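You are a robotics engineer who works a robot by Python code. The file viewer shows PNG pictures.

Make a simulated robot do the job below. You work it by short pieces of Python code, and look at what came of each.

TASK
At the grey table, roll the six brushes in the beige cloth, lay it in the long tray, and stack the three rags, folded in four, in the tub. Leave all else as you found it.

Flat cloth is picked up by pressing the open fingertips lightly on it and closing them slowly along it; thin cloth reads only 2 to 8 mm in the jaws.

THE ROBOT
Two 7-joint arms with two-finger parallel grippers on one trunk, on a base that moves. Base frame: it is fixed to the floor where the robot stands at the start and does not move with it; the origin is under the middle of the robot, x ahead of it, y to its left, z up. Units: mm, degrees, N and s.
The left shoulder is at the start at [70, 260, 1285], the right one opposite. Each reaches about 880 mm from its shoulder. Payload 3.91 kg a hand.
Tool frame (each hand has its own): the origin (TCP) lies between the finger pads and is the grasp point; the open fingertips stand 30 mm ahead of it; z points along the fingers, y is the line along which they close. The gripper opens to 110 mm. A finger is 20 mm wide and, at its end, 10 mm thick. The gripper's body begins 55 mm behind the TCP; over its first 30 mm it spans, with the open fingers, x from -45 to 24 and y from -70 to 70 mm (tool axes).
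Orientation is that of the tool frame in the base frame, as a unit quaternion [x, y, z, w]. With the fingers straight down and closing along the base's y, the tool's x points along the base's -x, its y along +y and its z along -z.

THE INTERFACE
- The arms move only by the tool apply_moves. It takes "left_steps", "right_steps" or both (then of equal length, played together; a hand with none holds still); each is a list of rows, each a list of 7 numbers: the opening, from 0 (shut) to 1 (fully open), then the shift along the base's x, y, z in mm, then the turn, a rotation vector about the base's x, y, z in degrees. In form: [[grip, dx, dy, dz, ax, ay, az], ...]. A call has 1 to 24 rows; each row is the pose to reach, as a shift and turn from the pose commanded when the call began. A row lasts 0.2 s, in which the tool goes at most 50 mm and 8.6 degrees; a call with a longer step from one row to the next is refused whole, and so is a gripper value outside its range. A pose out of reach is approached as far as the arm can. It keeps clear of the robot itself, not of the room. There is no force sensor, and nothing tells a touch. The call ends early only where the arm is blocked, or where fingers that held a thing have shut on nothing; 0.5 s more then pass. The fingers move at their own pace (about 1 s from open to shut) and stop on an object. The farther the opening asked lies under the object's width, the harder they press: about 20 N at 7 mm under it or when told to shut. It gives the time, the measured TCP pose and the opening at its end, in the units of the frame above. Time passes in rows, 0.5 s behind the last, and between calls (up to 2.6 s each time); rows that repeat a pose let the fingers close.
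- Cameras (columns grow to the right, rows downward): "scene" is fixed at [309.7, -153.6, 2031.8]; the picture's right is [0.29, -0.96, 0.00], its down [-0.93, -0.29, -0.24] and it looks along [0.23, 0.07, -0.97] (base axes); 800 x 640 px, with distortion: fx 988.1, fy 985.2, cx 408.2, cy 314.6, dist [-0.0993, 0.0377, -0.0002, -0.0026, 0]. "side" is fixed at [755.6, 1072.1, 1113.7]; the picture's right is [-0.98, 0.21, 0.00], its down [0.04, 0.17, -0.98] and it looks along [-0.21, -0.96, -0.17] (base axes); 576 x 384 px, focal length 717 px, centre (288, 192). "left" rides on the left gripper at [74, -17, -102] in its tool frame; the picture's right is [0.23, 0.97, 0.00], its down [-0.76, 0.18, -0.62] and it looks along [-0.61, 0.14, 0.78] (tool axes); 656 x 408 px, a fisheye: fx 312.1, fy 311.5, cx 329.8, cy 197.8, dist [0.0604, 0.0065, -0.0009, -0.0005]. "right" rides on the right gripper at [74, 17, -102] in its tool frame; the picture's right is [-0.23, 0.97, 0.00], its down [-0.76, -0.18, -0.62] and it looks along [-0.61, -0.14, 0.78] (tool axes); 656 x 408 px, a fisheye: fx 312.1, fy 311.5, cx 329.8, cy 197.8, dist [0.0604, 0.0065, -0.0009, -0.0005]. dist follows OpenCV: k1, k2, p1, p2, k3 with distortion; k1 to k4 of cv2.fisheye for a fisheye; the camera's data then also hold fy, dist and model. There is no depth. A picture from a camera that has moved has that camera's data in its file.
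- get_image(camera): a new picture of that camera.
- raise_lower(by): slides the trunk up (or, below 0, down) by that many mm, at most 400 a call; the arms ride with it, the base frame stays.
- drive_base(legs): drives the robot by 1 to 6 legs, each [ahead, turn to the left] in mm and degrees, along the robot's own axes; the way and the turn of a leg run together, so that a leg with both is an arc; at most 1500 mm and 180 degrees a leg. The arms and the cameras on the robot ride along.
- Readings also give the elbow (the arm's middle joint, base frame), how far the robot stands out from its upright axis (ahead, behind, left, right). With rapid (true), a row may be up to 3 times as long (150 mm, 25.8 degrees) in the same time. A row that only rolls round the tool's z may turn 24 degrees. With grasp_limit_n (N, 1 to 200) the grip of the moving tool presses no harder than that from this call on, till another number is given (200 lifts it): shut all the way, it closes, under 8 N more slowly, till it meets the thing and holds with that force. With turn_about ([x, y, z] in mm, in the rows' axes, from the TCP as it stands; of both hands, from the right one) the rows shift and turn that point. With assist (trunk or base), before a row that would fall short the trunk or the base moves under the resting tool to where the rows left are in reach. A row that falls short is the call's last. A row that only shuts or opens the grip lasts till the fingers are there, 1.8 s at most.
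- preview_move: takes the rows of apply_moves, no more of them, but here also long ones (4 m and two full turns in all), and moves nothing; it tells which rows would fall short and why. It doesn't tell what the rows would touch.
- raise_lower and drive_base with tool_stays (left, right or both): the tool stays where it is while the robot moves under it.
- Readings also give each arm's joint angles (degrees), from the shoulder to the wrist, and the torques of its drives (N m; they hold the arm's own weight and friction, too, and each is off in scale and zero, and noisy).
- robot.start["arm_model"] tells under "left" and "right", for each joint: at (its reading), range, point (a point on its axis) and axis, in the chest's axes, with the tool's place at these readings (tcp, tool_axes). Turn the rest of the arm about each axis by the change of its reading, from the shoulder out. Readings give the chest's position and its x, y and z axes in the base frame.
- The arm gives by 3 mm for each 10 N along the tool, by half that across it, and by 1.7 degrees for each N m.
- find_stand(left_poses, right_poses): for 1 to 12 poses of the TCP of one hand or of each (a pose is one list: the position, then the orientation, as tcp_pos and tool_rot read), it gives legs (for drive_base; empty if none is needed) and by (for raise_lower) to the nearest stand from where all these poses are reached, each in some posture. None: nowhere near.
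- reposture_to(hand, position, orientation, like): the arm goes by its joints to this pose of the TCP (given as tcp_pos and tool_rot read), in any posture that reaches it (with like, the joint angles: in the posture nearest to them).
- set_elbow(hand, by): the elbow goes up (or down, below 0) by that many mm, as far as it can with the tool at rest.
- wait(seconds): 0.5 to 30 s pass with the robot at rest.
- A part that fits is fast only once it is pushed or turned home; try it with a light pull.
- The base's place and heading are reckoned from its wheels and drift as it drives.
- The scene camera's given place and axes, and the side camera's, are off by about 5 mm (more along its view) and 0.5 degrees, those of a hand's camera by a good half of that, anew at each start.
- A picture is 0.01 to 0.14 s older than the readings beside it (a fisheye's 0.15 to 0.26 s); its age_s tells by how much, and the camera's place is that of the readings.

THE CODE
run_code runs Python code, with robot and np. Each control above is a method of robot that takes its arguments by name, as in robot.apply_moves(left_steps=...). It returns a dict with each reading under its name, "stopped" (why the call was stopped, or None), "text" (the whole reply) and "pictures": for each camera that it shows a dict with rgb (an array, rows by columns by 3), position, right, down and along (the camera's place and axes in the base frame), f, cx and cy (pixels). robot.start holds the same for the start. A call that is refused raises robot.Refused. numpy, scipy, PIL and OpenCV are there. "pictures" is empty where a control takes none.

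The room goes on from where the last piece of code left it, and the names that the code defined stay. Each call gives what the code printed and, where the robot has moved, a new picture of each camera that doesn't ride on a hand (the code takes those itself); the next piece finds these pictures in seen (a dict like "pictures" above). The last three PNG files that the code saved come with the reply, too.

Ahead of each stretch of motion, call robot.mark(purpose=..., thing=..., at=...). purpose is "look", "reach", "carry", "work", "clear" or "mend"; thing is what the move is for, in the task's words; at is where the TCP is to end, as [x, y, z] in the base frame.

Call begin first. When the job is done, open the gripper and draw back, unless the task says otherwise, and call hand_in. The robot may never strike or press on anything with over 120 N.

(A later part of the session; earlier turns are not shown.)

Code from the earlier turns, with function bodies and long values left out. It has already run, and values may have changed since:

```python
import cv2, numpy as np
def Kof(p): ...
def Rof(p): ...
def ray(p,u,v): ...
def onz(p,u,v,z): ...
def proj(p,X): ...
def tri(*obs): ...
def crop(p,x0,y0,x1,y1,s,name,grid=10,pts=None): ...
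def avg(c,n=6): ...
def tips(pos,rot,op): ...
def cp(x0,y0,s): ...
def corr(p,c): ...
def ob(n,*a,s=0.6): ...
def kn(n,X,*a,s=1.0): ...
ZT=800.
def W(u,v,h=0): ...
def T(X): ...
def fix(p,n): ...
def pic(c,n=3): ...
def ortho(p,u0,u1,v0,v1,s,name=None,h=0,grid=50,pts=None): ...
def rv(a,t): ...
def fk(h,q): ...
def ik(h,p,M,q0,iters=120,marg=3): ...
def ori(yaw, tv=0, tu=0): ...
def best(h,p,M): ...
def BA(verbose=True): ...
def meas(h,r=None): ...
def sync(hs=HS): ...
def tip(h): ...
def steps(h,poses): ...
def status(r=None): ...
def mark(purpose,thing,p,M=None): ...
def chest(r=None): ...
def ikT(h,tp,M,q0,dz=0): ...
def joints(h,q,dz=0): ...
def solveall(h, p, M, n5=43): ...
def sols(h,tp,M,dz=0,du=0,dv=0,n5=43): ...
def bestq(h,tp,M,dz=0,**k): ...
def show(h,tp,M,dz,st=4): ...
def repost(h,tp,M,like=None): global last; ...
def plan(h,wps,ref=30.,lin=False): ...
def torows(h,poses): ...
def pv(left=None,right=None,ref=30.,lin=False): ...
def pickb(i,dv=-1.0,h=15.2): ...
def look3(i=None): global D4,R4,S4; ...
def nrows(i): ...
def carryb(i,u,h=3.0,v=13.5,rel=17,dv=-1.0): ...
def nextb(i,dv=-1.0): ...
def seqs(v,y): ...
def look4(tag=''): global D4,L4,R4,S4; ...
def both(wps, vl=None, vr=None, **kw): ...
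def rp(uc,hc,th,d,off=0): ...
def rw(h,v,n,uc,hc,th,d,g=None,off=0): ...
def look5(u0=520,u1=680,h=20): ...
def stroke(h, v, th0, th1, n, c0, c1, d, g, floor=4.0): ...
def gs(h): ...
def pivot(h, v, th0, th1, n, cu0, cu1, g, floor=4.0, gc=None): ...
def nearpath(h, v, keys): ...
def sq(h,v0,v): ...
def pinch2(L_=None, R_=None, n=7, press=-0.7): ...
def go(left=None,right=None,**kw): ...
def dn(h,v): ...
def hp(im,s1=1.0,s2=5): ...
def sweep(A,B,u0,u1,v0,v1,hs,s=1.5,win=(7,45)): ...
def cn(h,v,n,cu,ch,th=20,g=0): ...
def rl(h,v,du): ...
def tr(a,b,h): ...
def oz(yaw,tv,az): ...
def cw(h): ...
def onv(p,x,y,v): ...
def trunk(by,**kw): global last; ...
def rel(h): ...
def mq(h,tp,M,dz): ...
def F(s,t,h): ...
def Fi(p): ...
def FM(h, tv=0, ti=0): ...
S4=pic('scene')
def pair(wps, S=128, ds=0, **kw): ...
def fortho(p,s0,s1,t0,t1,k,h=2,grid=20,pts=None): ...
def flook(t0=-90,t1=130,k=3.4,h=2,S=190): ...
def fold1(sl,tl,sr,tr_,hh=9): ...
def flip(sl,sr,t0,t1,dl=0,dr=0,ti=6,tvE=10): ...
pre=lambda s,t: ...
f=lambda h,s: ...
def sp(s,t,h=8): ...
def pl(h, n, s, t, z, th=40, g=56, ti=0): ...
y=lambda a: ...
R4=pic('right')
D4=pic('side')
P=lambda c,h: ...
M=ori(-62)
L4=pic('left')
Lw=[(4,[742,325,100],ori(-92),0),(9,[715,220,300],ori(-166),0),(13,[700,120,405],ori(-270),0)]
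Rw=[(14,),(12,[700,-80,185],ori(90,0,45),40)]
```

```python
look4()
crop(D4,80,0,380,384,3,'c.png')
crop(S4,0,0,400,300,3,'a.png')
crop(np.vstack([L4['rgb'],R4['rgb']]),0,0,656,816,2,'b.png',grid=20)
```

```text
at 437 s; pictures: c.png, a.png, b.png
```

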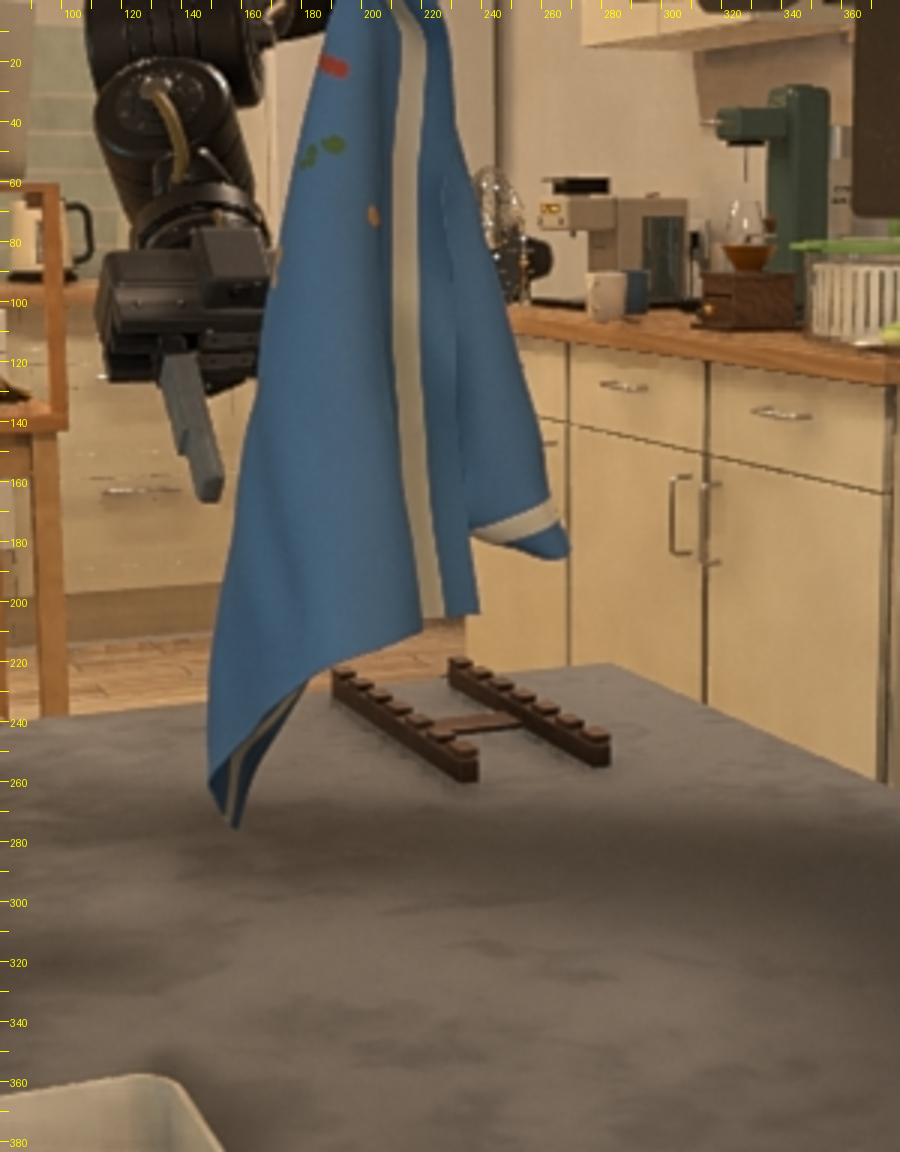

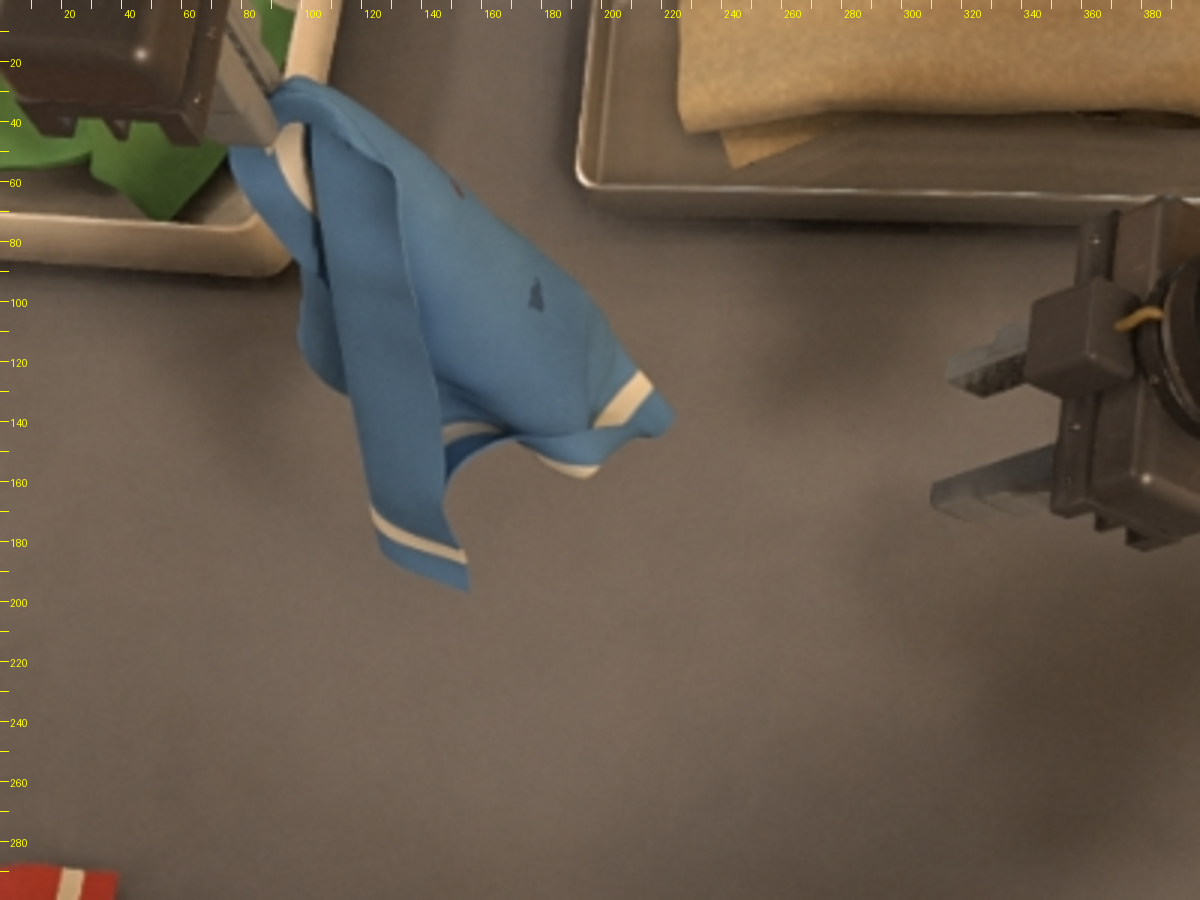

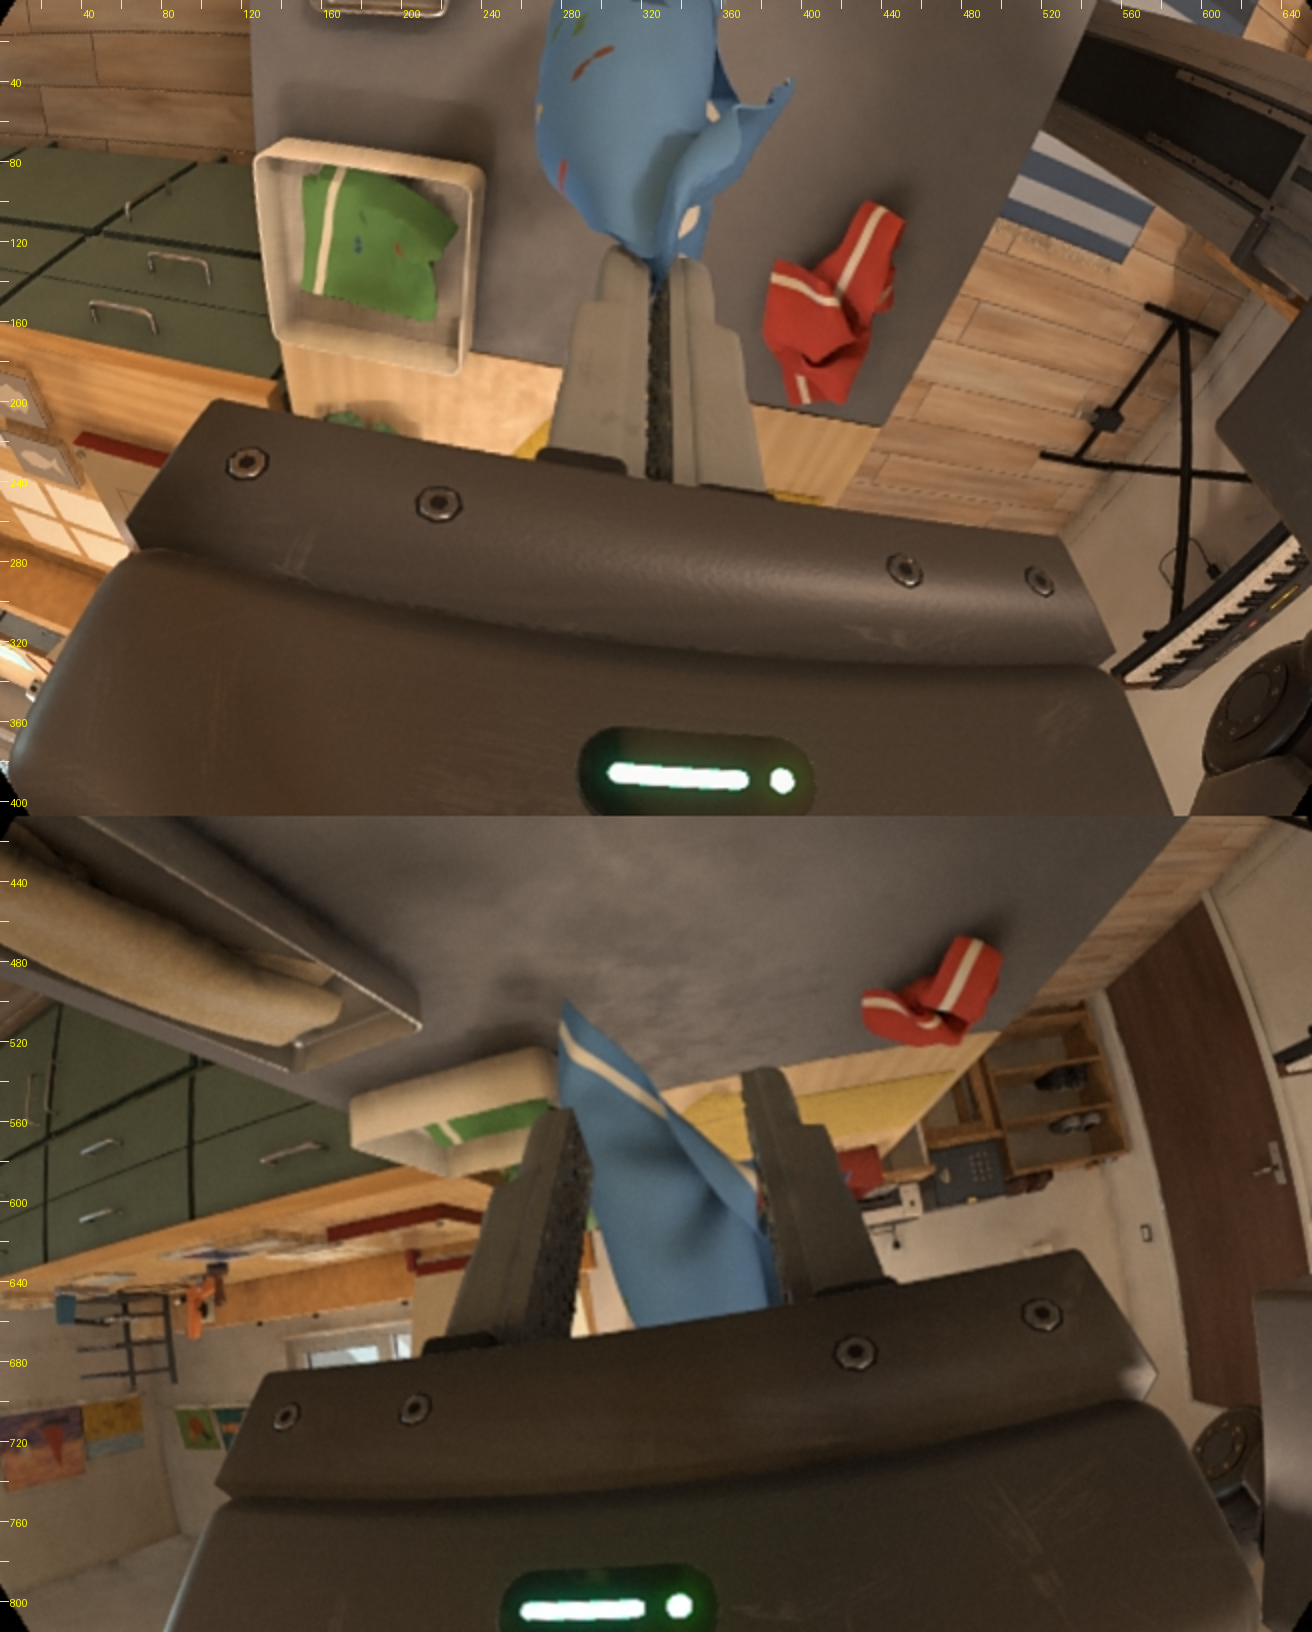

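```python
crop(S4,105,130,185,210,12,'a.png')
crop(D4,220,130,290,215,12,'c.png')
crop(L4,335,10,415,100,10,'b.png')
```

```text
at 437 s; pictures: a.png, c.png, b.png
```

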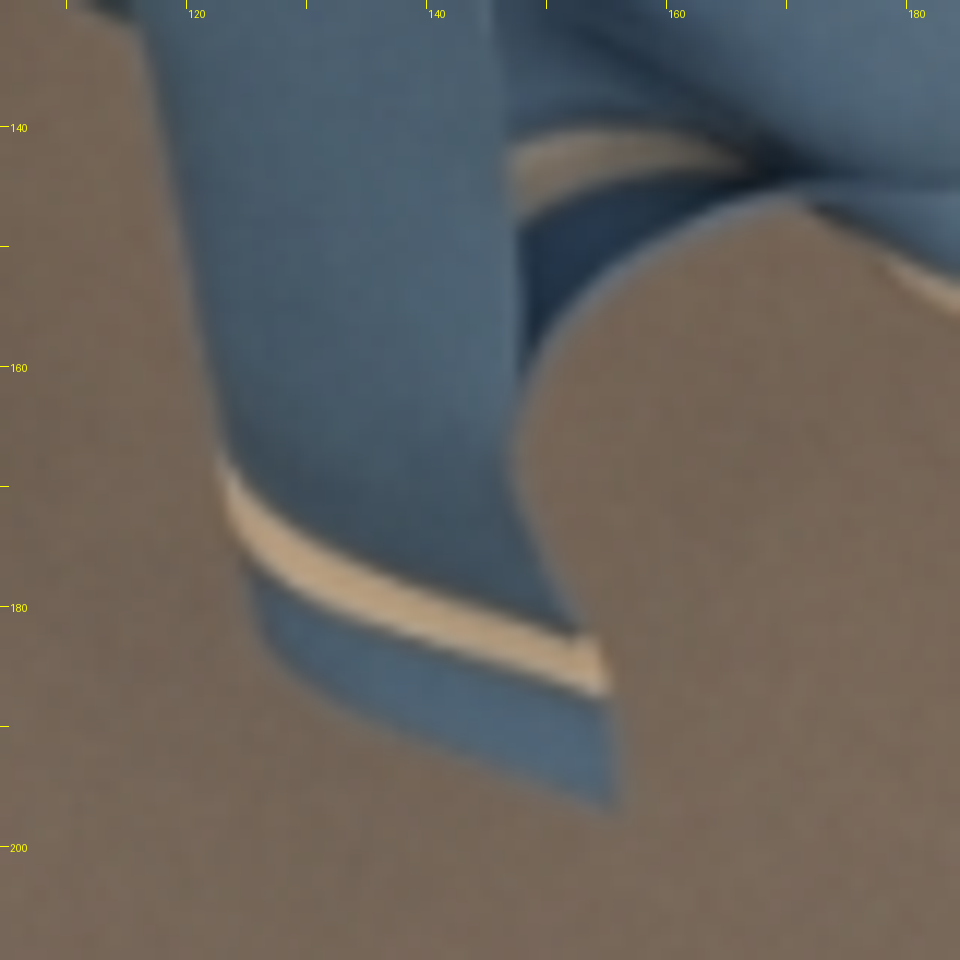

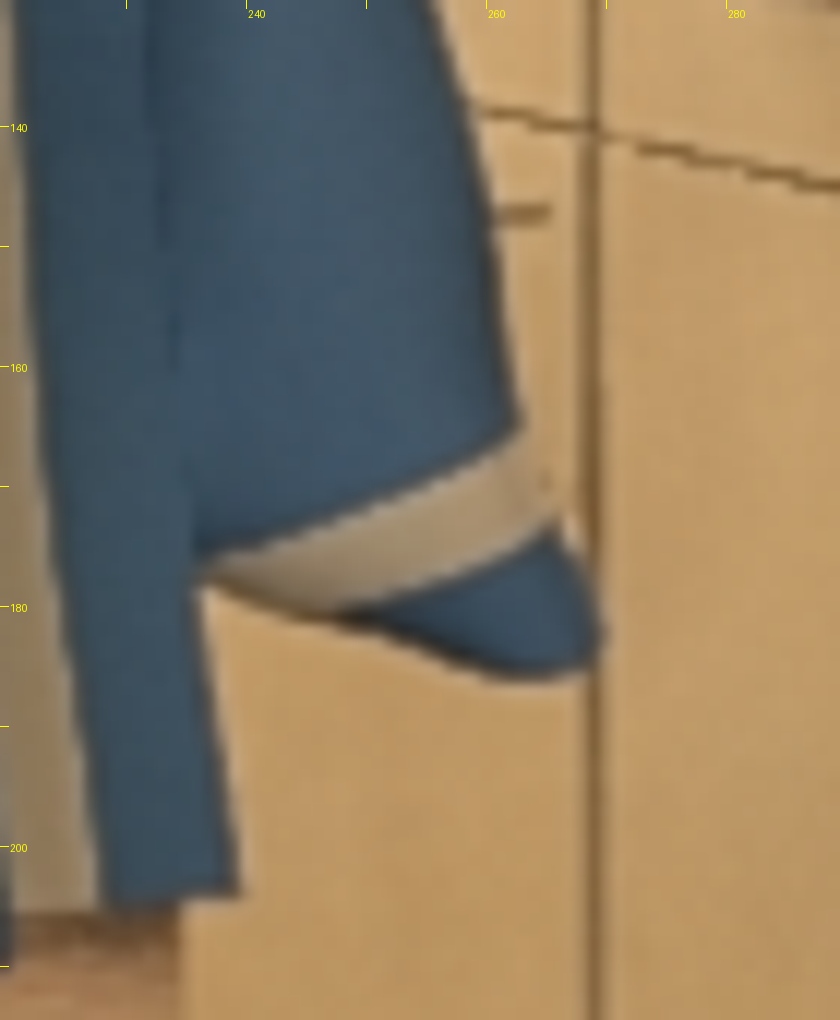

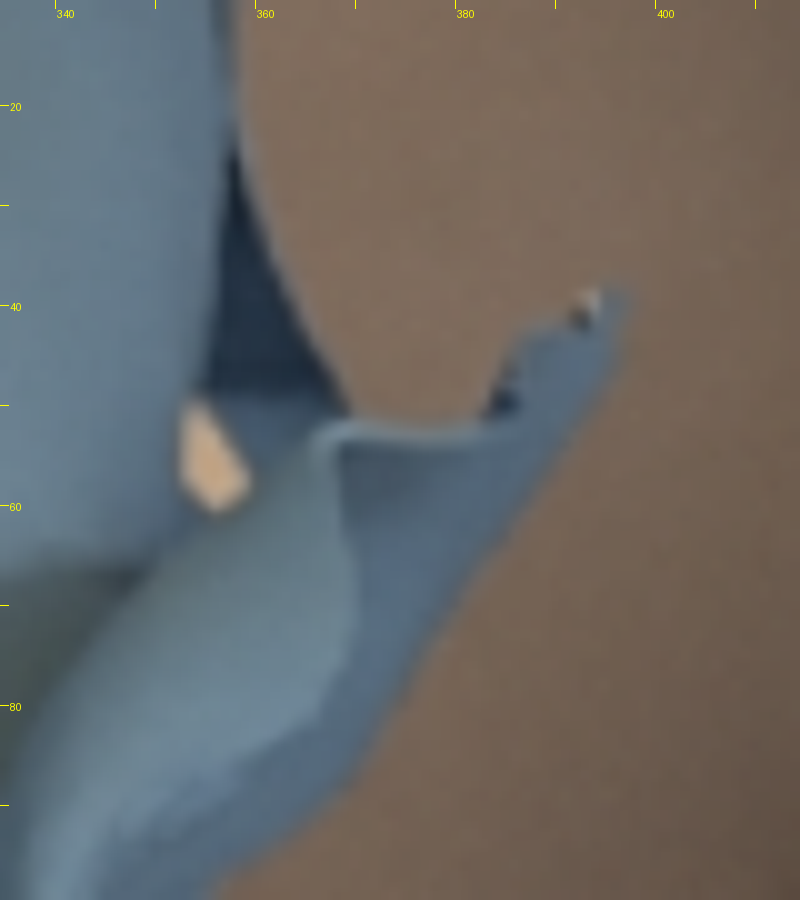

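```python
for nm,obs in dict(B=[(S4,156,197),(L4,397.5,38)],B2=[(S4,156,197),(D4,263,182)],Bs=[(S4,154.5,185),(L4,393.5,39.5)],fold=[(S4,126.5,183),(D4,262,186)],folds=[(S4,124,171),(D4,256,174)],mid=[(S4,140,191),(D4,269.5,183)],C=[(S4,222,141),(D4,158,276),(R4,283,499-408)],Dc=[(D4,239.5,204),(S4,115,131)]).items():
    X,e=tri(*obs);print(nm,T(X).round(1),e.round(1))
for q in [(156,197),(140,191),(126.5,183)]:
    print(q,[ (T(onz(S4,*q,ZT+h)).round(0),proj(D4,onz(S4,*q,ZT+h)[None]).round(0),proj(L4,onz(S4,*q,ZT+h)[None]).round(0)) for h in (150,165,180)])
```

```text
B [629.   92.7 178.4] [1.4 1.4]
B2 [632.3  93.9 175.8] [2.8 2.8]
Bs [636.9  92.6 195.1] [0.3 0.3]
fold [647.1 129.  177. ] [4.1 4.1]
folds [655.3 129.5 191.6] [3.5 3.5]
mid [634.8 113.2 178.1] [0.3 0.3]
C [754.2  57.2  65.4] [5.1 3.9 3.7]
Dc [700.3 159.6 168.1] [8.6 8.6]
(156, 197) [(array([639., 103., 150.]), array([[263., 205.]]), array([[383.,  40.]])), (array([633.,  98., 165.]), array([[266., 192.]]), array([[390.,  40.]])), (array([628.,  94., 180.]), array([[268., 179.]]), array([[398.,  40.]]))]
(140, 191) [(array([644., 122., 150.]), array([[266., 208.]]), array([[374.,  54.]])), (array([639., 117., 165.]), array([[268., 195.]]), array([[381.,  55.]])), (array([634., 113., 180.]), array([[270., 181.]]), array([[388.,  55.]]))]
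(126.5, 183) [(array([653., 139., 150.]), array([[265., 212.]]), array([[363.,  65.]])), (array([647., 134., 165.]), array([[267., 198.]]), array([[370.,  66.]])), (array([642., 129., 180.]), array([[270., 184.]]), array([[377.,  67.]]))]
at 437 s; pictures: none, as the robot has not moved
```

```python
for tu,tv,az in [(90,-15,-14),(80,-15,-14),(70,-12,-14)]:
    M=rv([0,0,1],np.radians(az))@ori(90,tv,tu); G=np.array([640,114,191.])
    print(tu,M[:,2].round(2),M[:,0].round(2)); pv(right=[(7,G-60*M[:,2],M,28),(3,G,M,28)])
```

```text
90 [ 0.2  1.  -0. ] [-0.2  0.1 -1. ]
right 10 rows; max step 26.8 mm 7.3 deg
every row is in reach
80 [ 0.2  1.  -0.2] [-0.3 -0.1 -0.9]
right 10 rows; max step 26.4 mm 6.0 deg
every row is in reach
70 [ 0.2  0.9 -0.3] [-0.3 -0.3 -0.9]
right 10 rows; max step 27.7 mm 4.6 deg
every row is in reach
at 439 s; pictures: scene, side
```

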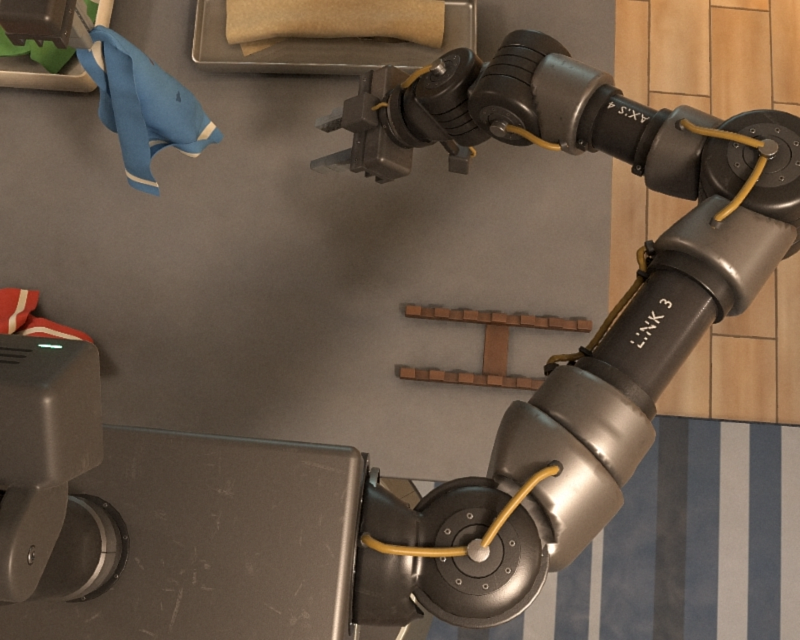

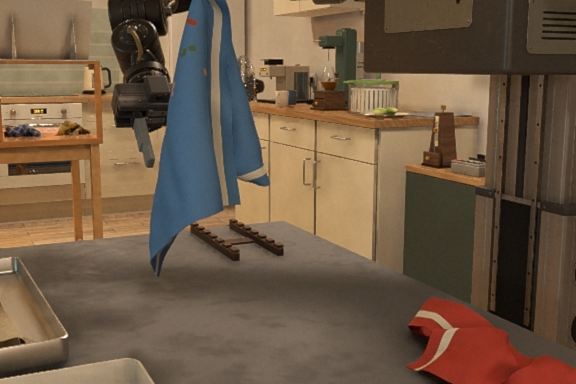

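```python
MG=rv([0,0,1],np.radians(-14))@ori(90,-15,87); G=np.array([640,116,191.])
mark('reach','blue rag',G,MG)
go(right=[(8,G-48*MG[:,2],MG,30)])
look4()
crop(R4,200,20,460,260,5,'b.png')
crop(S4,90,110,290,260,6,'a.png')
crop(D4,200,110,330,240,8,'c.png')
```

```text
left tip [701.2 120.2 405. ] err [1.2 0.2 0. ] rot err 0.7 open 2.7 q [ 136.   13. -121.  102.  -63.   39.  -94.] elbow [545. 314. 741.]
right tip [629.5  69.  192.7] err [ 0.5 -0.3 -0.8] rot err 0.1 open 29.6 q [ 51.  32. -98. 113.  14.  -2.  64.] elbow [ 530. -442.  269.]
t 441.9 chest z 1289.0 stopped None
at 442 s; pictures: scene, side, b.png, a.png, c.png
```

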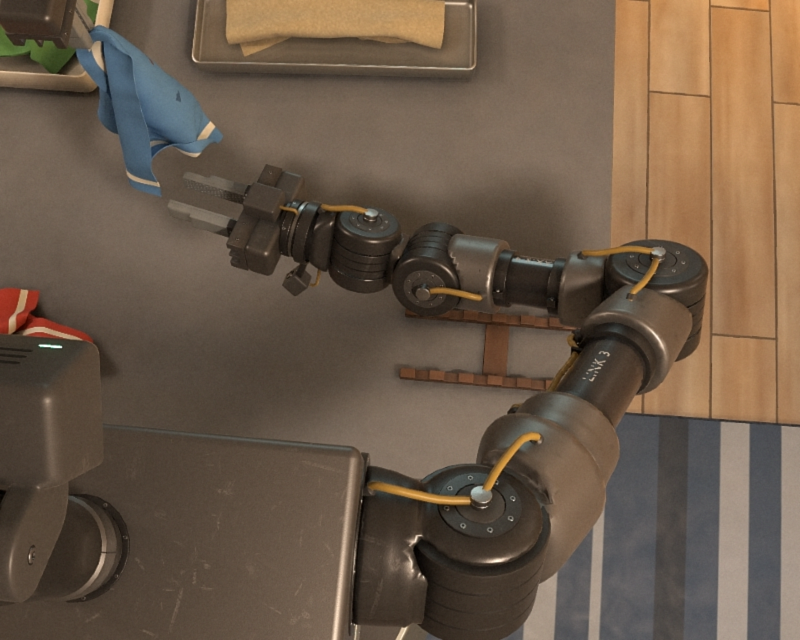

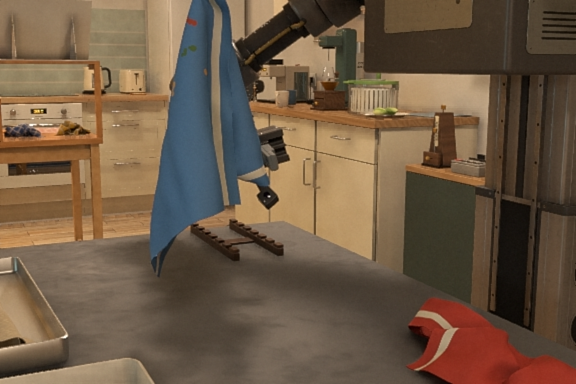

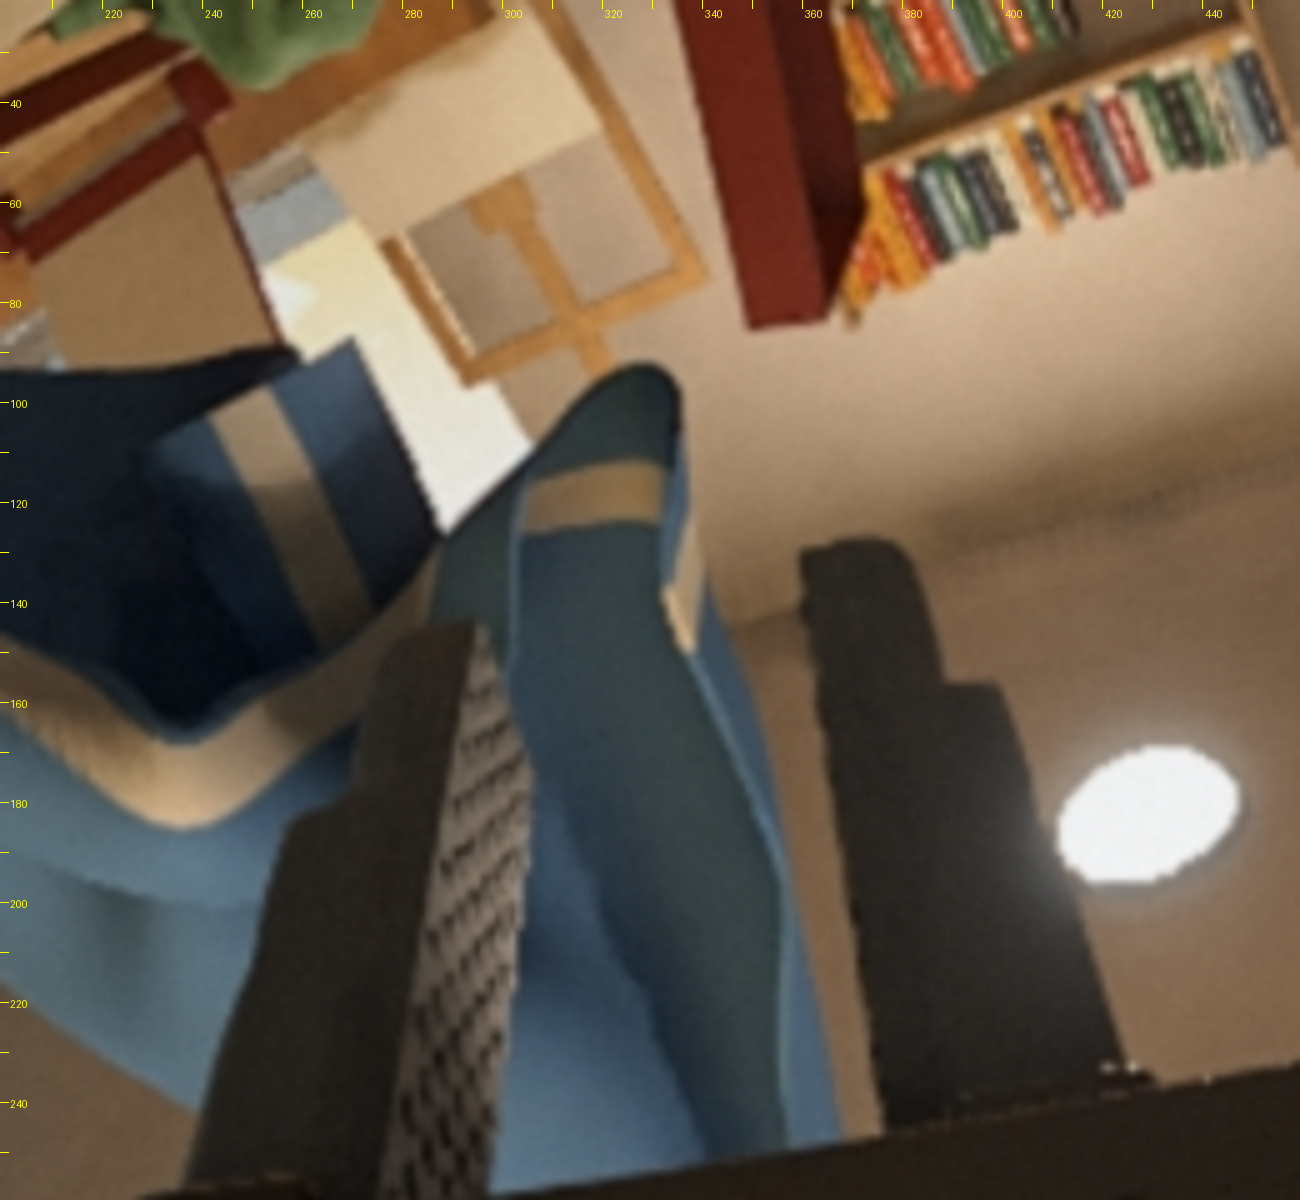

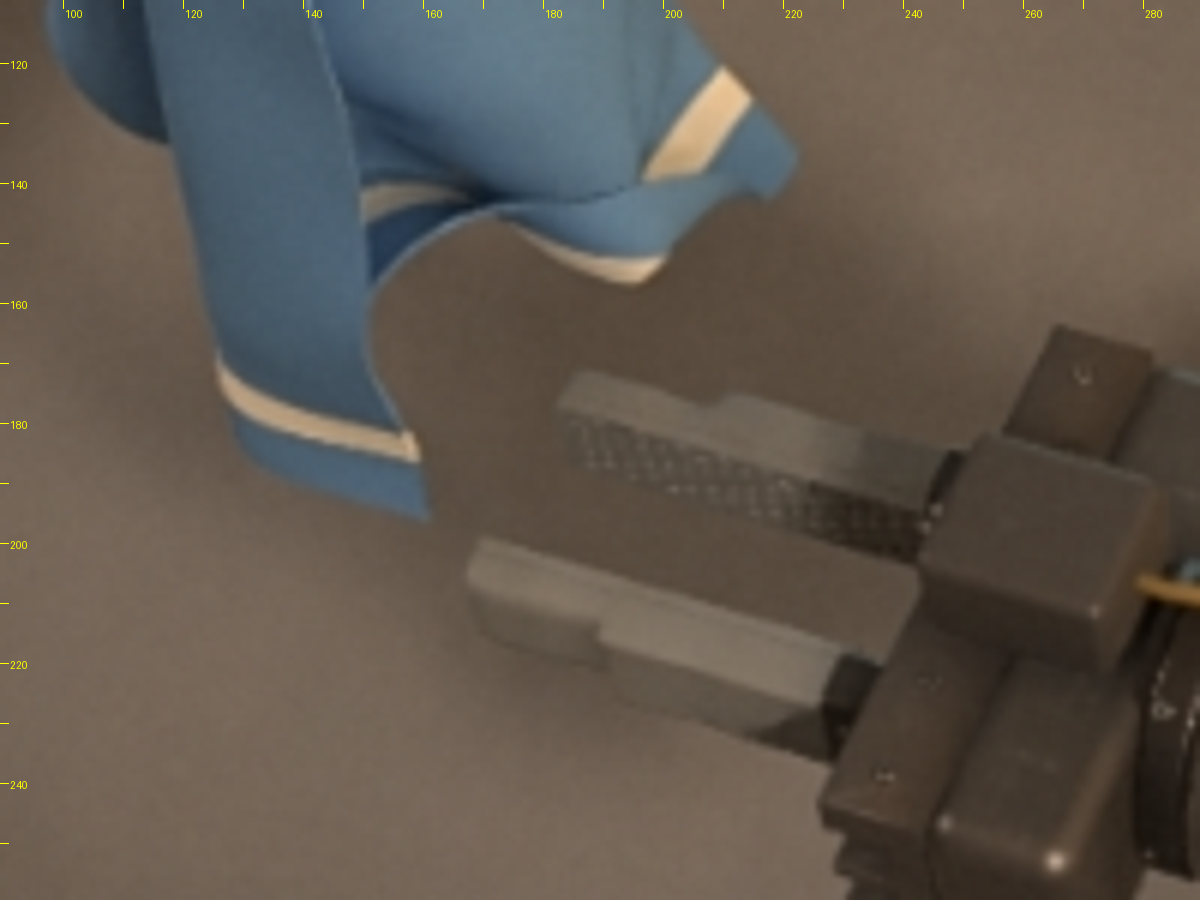

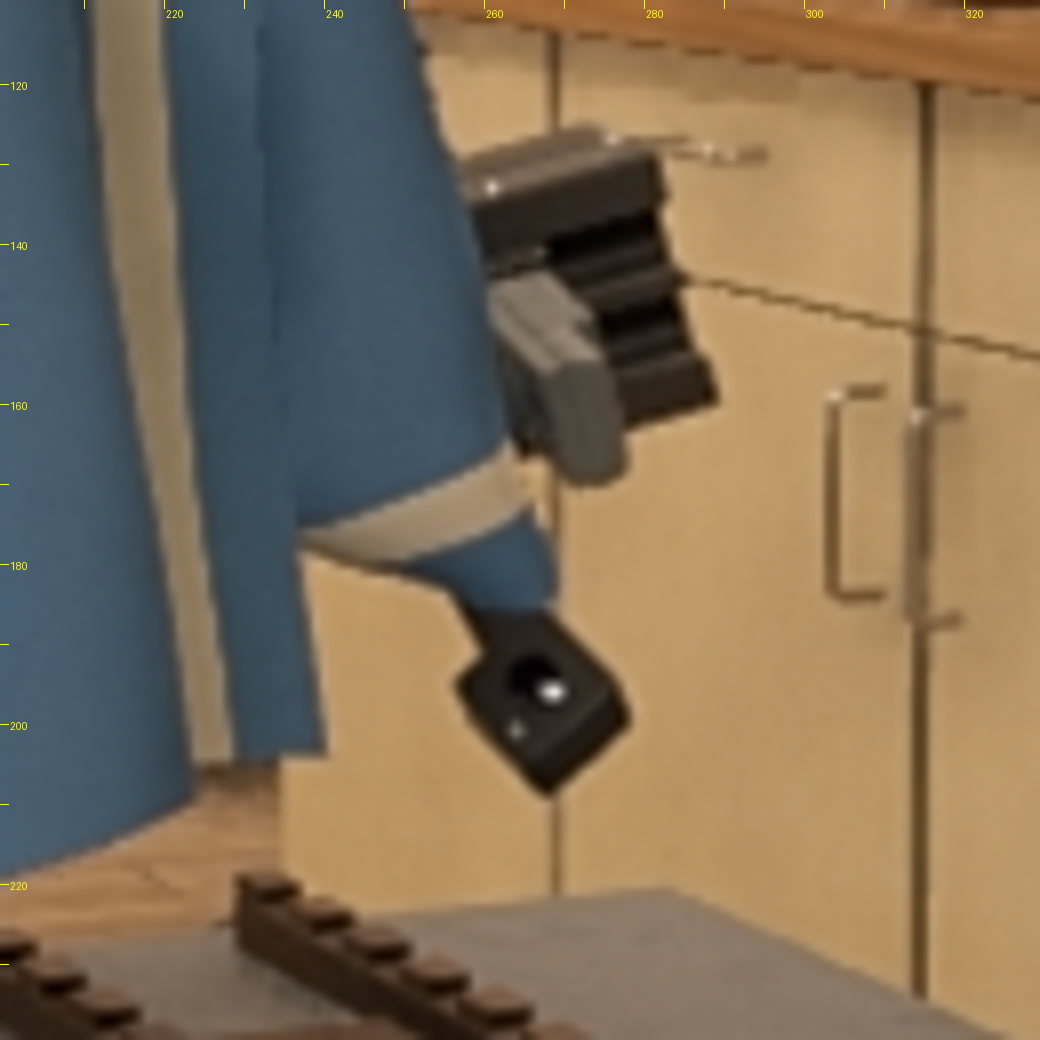

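```python
X,e=tri((S4,158,184),(R4,335.3,143.5));Xs=T(X);print(Xs.round(1),e.round(1))
# stripe centre is ~18.5 mm above the lower edge: aim 3 mm below it, 25 mm deep
G=Xs+25*MG[:,2]+3*MG[:,0]; print(G.round(1))
assert np.linalg.norm(G-[640,116,191])<10
go(right=[(3,G,MG,30),(1,),(3,None,None,0),(1,)])
look4()
crop(R4,200,20,460,260,5,'b.png')
crop(S4,90,110,290,260,6,'a.png')
crop(D4,200,110,330,240,8,'c.png')
```

```text
[636.   89.  197.9] [1.4 1.4]
[640.9 113.3 193.7]
left tip [701.2 120.1 405. ] err [1.2 0.1 0. ] rot err 0.7 open 2.7 q [ 136.   13. -121.  102.  -63.   39.  -94.] elbow [545. 314. 741.]
right tip [641.2 112.3 193. ] err [ 0.3 -1.  -0.7] rot err 0.1 open 2.0 q [ 51.  26. -97. 108.  12.  -4.  65.] elbow [ 546. -402.  259.]
t 443.9 chest z 1289.0 stopped None
at 444 s; pictures: scene, side, b.png, a.png, c.png
```

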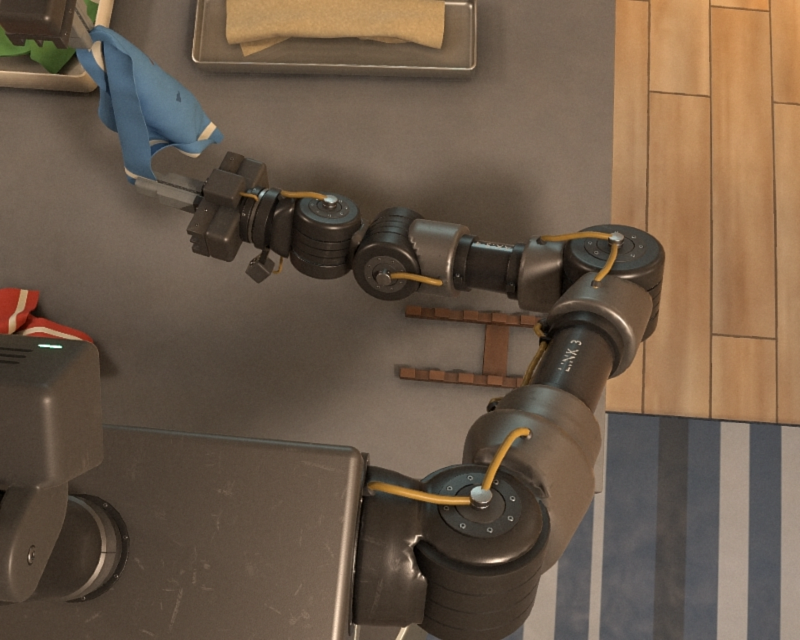

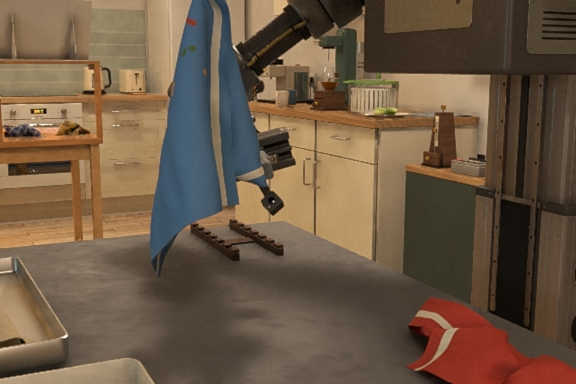

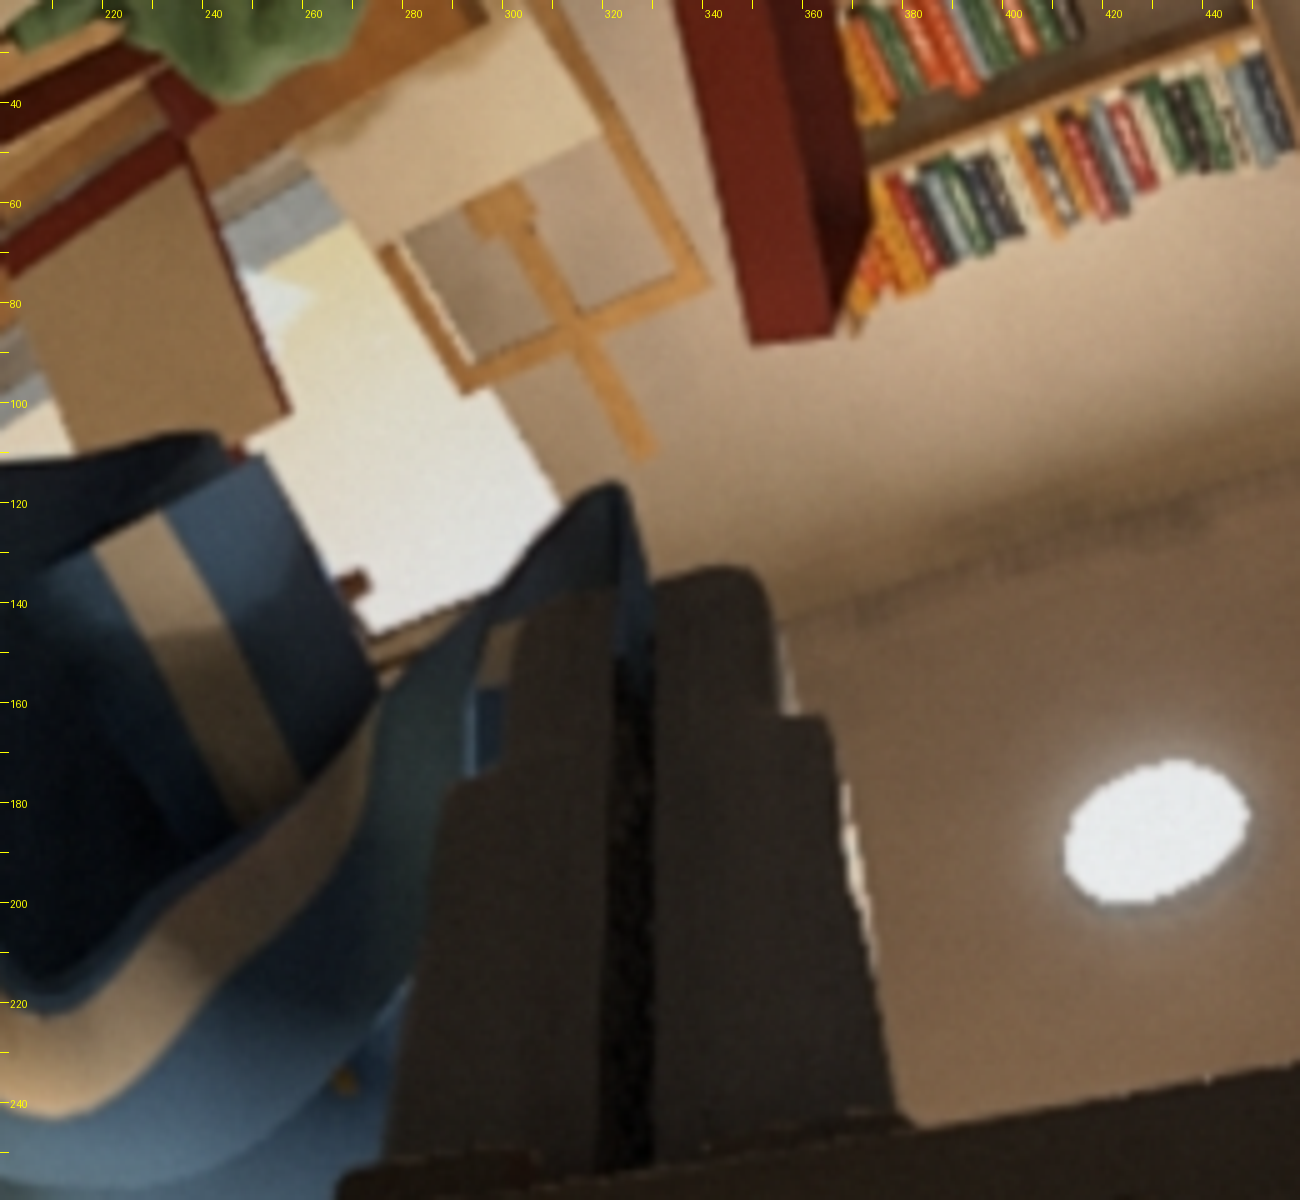

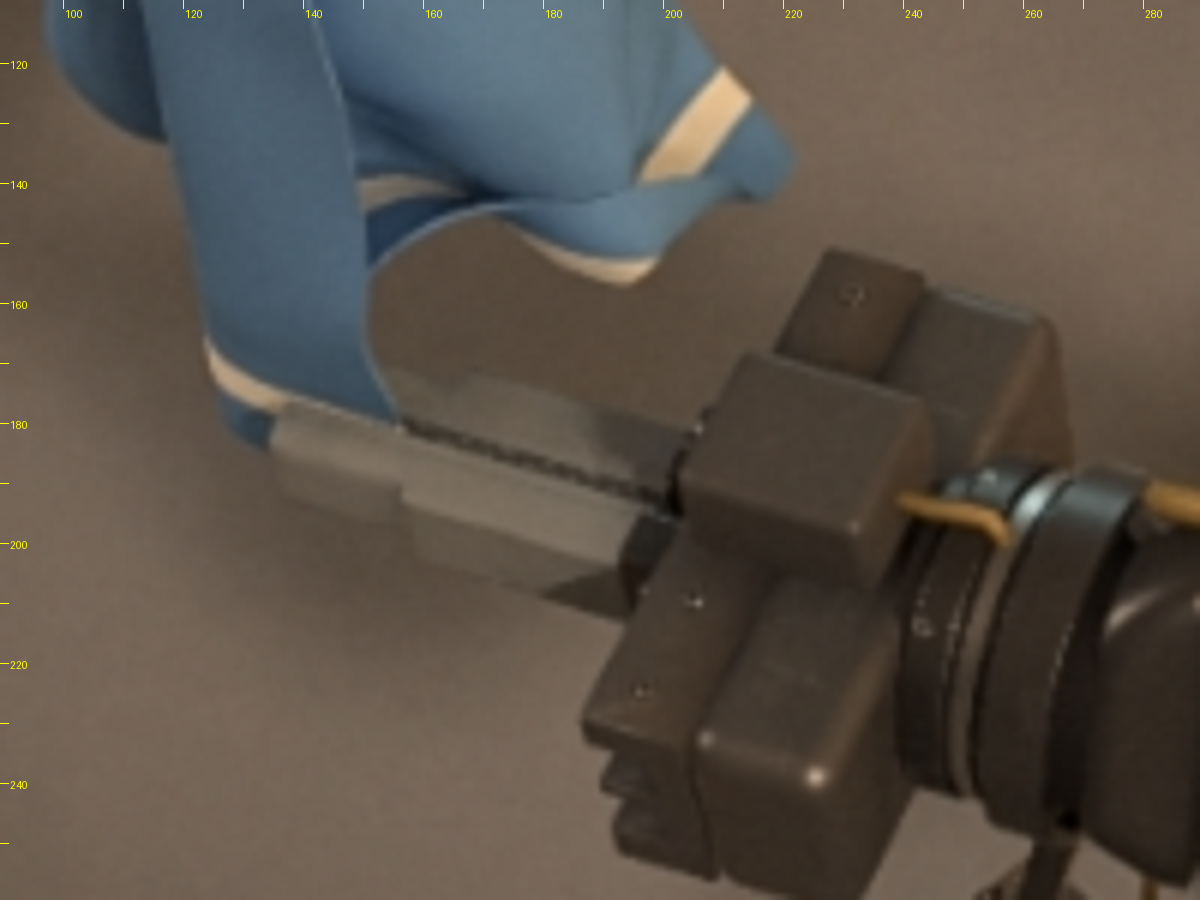

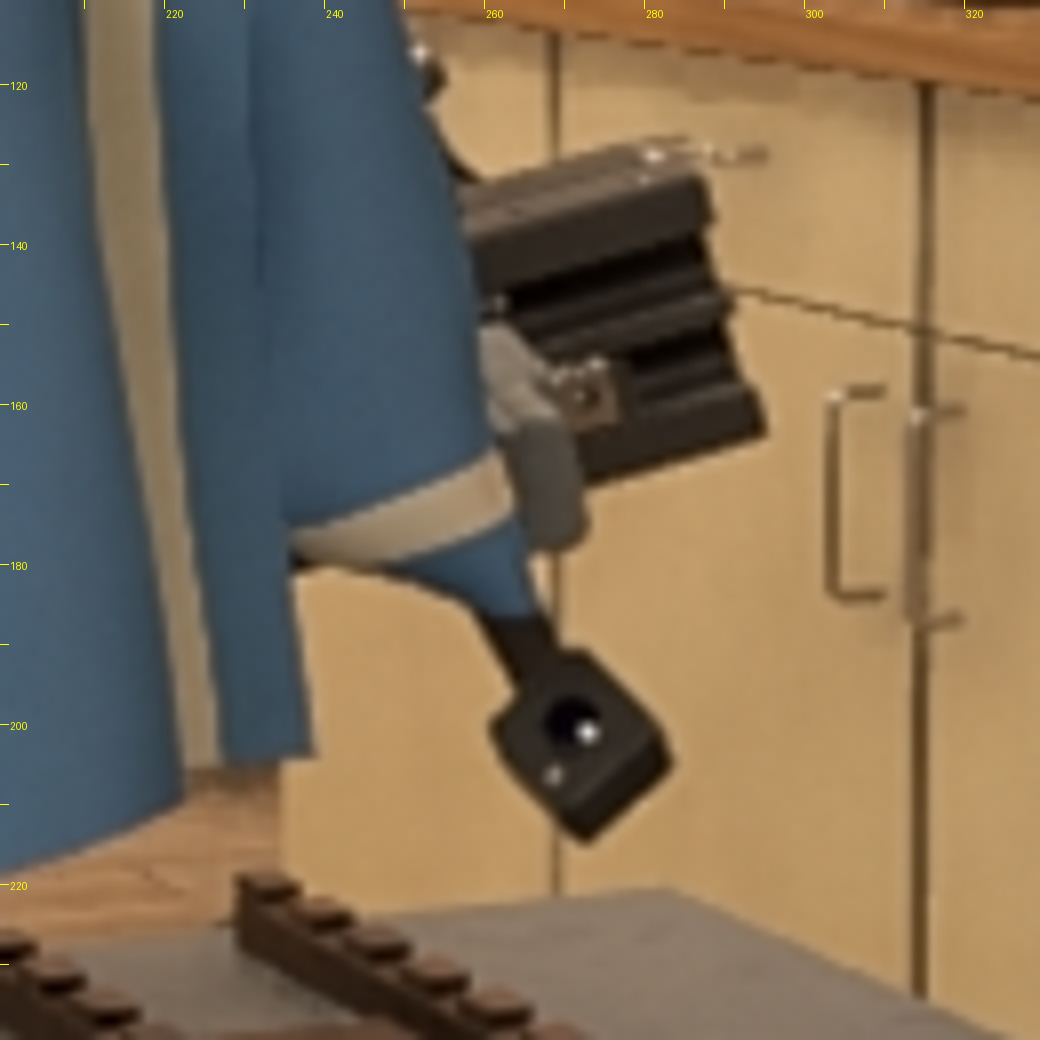

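```python
ML=ori(-270);MR=ori(90)
Lw=[(7,[668,135,365],ML,0),(7,[625,147,278],ML,0)]
Rw=[(7,[632,-40,255],rv([0,0,1],np.radians(-7))@ori(90,-7,44),0),(7,[625,-112,297],MR,0)]
PLl=plan('left',Lw);PLr=plan('right',Rw)
print([round(np.linalg.norm(a['p']+30*a['M'][:,2]-b['p']-30*b['M'][:,2])) for a,b in zip(PLl,PLr)])
if pv(Lw,Rw):
    mark('work','blue rag',Lw[-1][1],ML)
    go(Lw,Rw)
```

```text
[209, 203, 199, 199, 201, 205, 210, 215, 221, 228, 236, 244, 252, 260]
left 14 rows; max step 17.0 mm 0.0 deg
right 14 rows; max step 30.1 mm 6.5 deg
every row is in reach
left tip [625.7 147.6 278.4] err [0.7 0.6 0.4] rot err 0.6 open 2.7 q [ 125.   19. -121.  126.  -57.   16.  -77.] elbow [581. 354. 681.]
right tip [ 625.9 -111.7  297.1] err [0.9 0.3 0.1] rot err 0.4 open 2.0 q [ 120.   16. -108.  121.  -66.   20.  105.] elbow [ 598. -342.  661.]
t 447.4 chest z 1289.6 stopped None
at 447 s; pictures: scene, side
```

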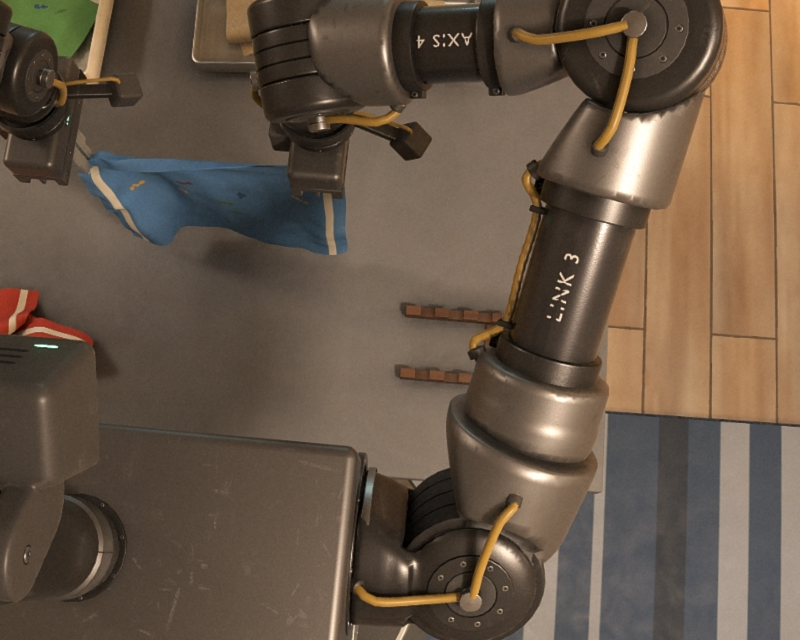

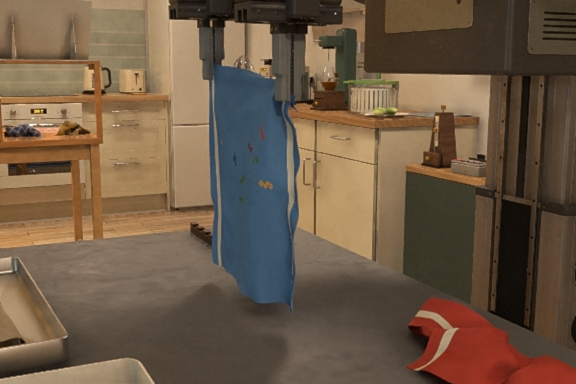

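```python
look4()
crop(D4,150,40,440,370,3,'c.png')
crop(S4,40,60,440,320,3,'a.png')
```

```text
at 449 s; pictures: b.png, c.png, a.png
```

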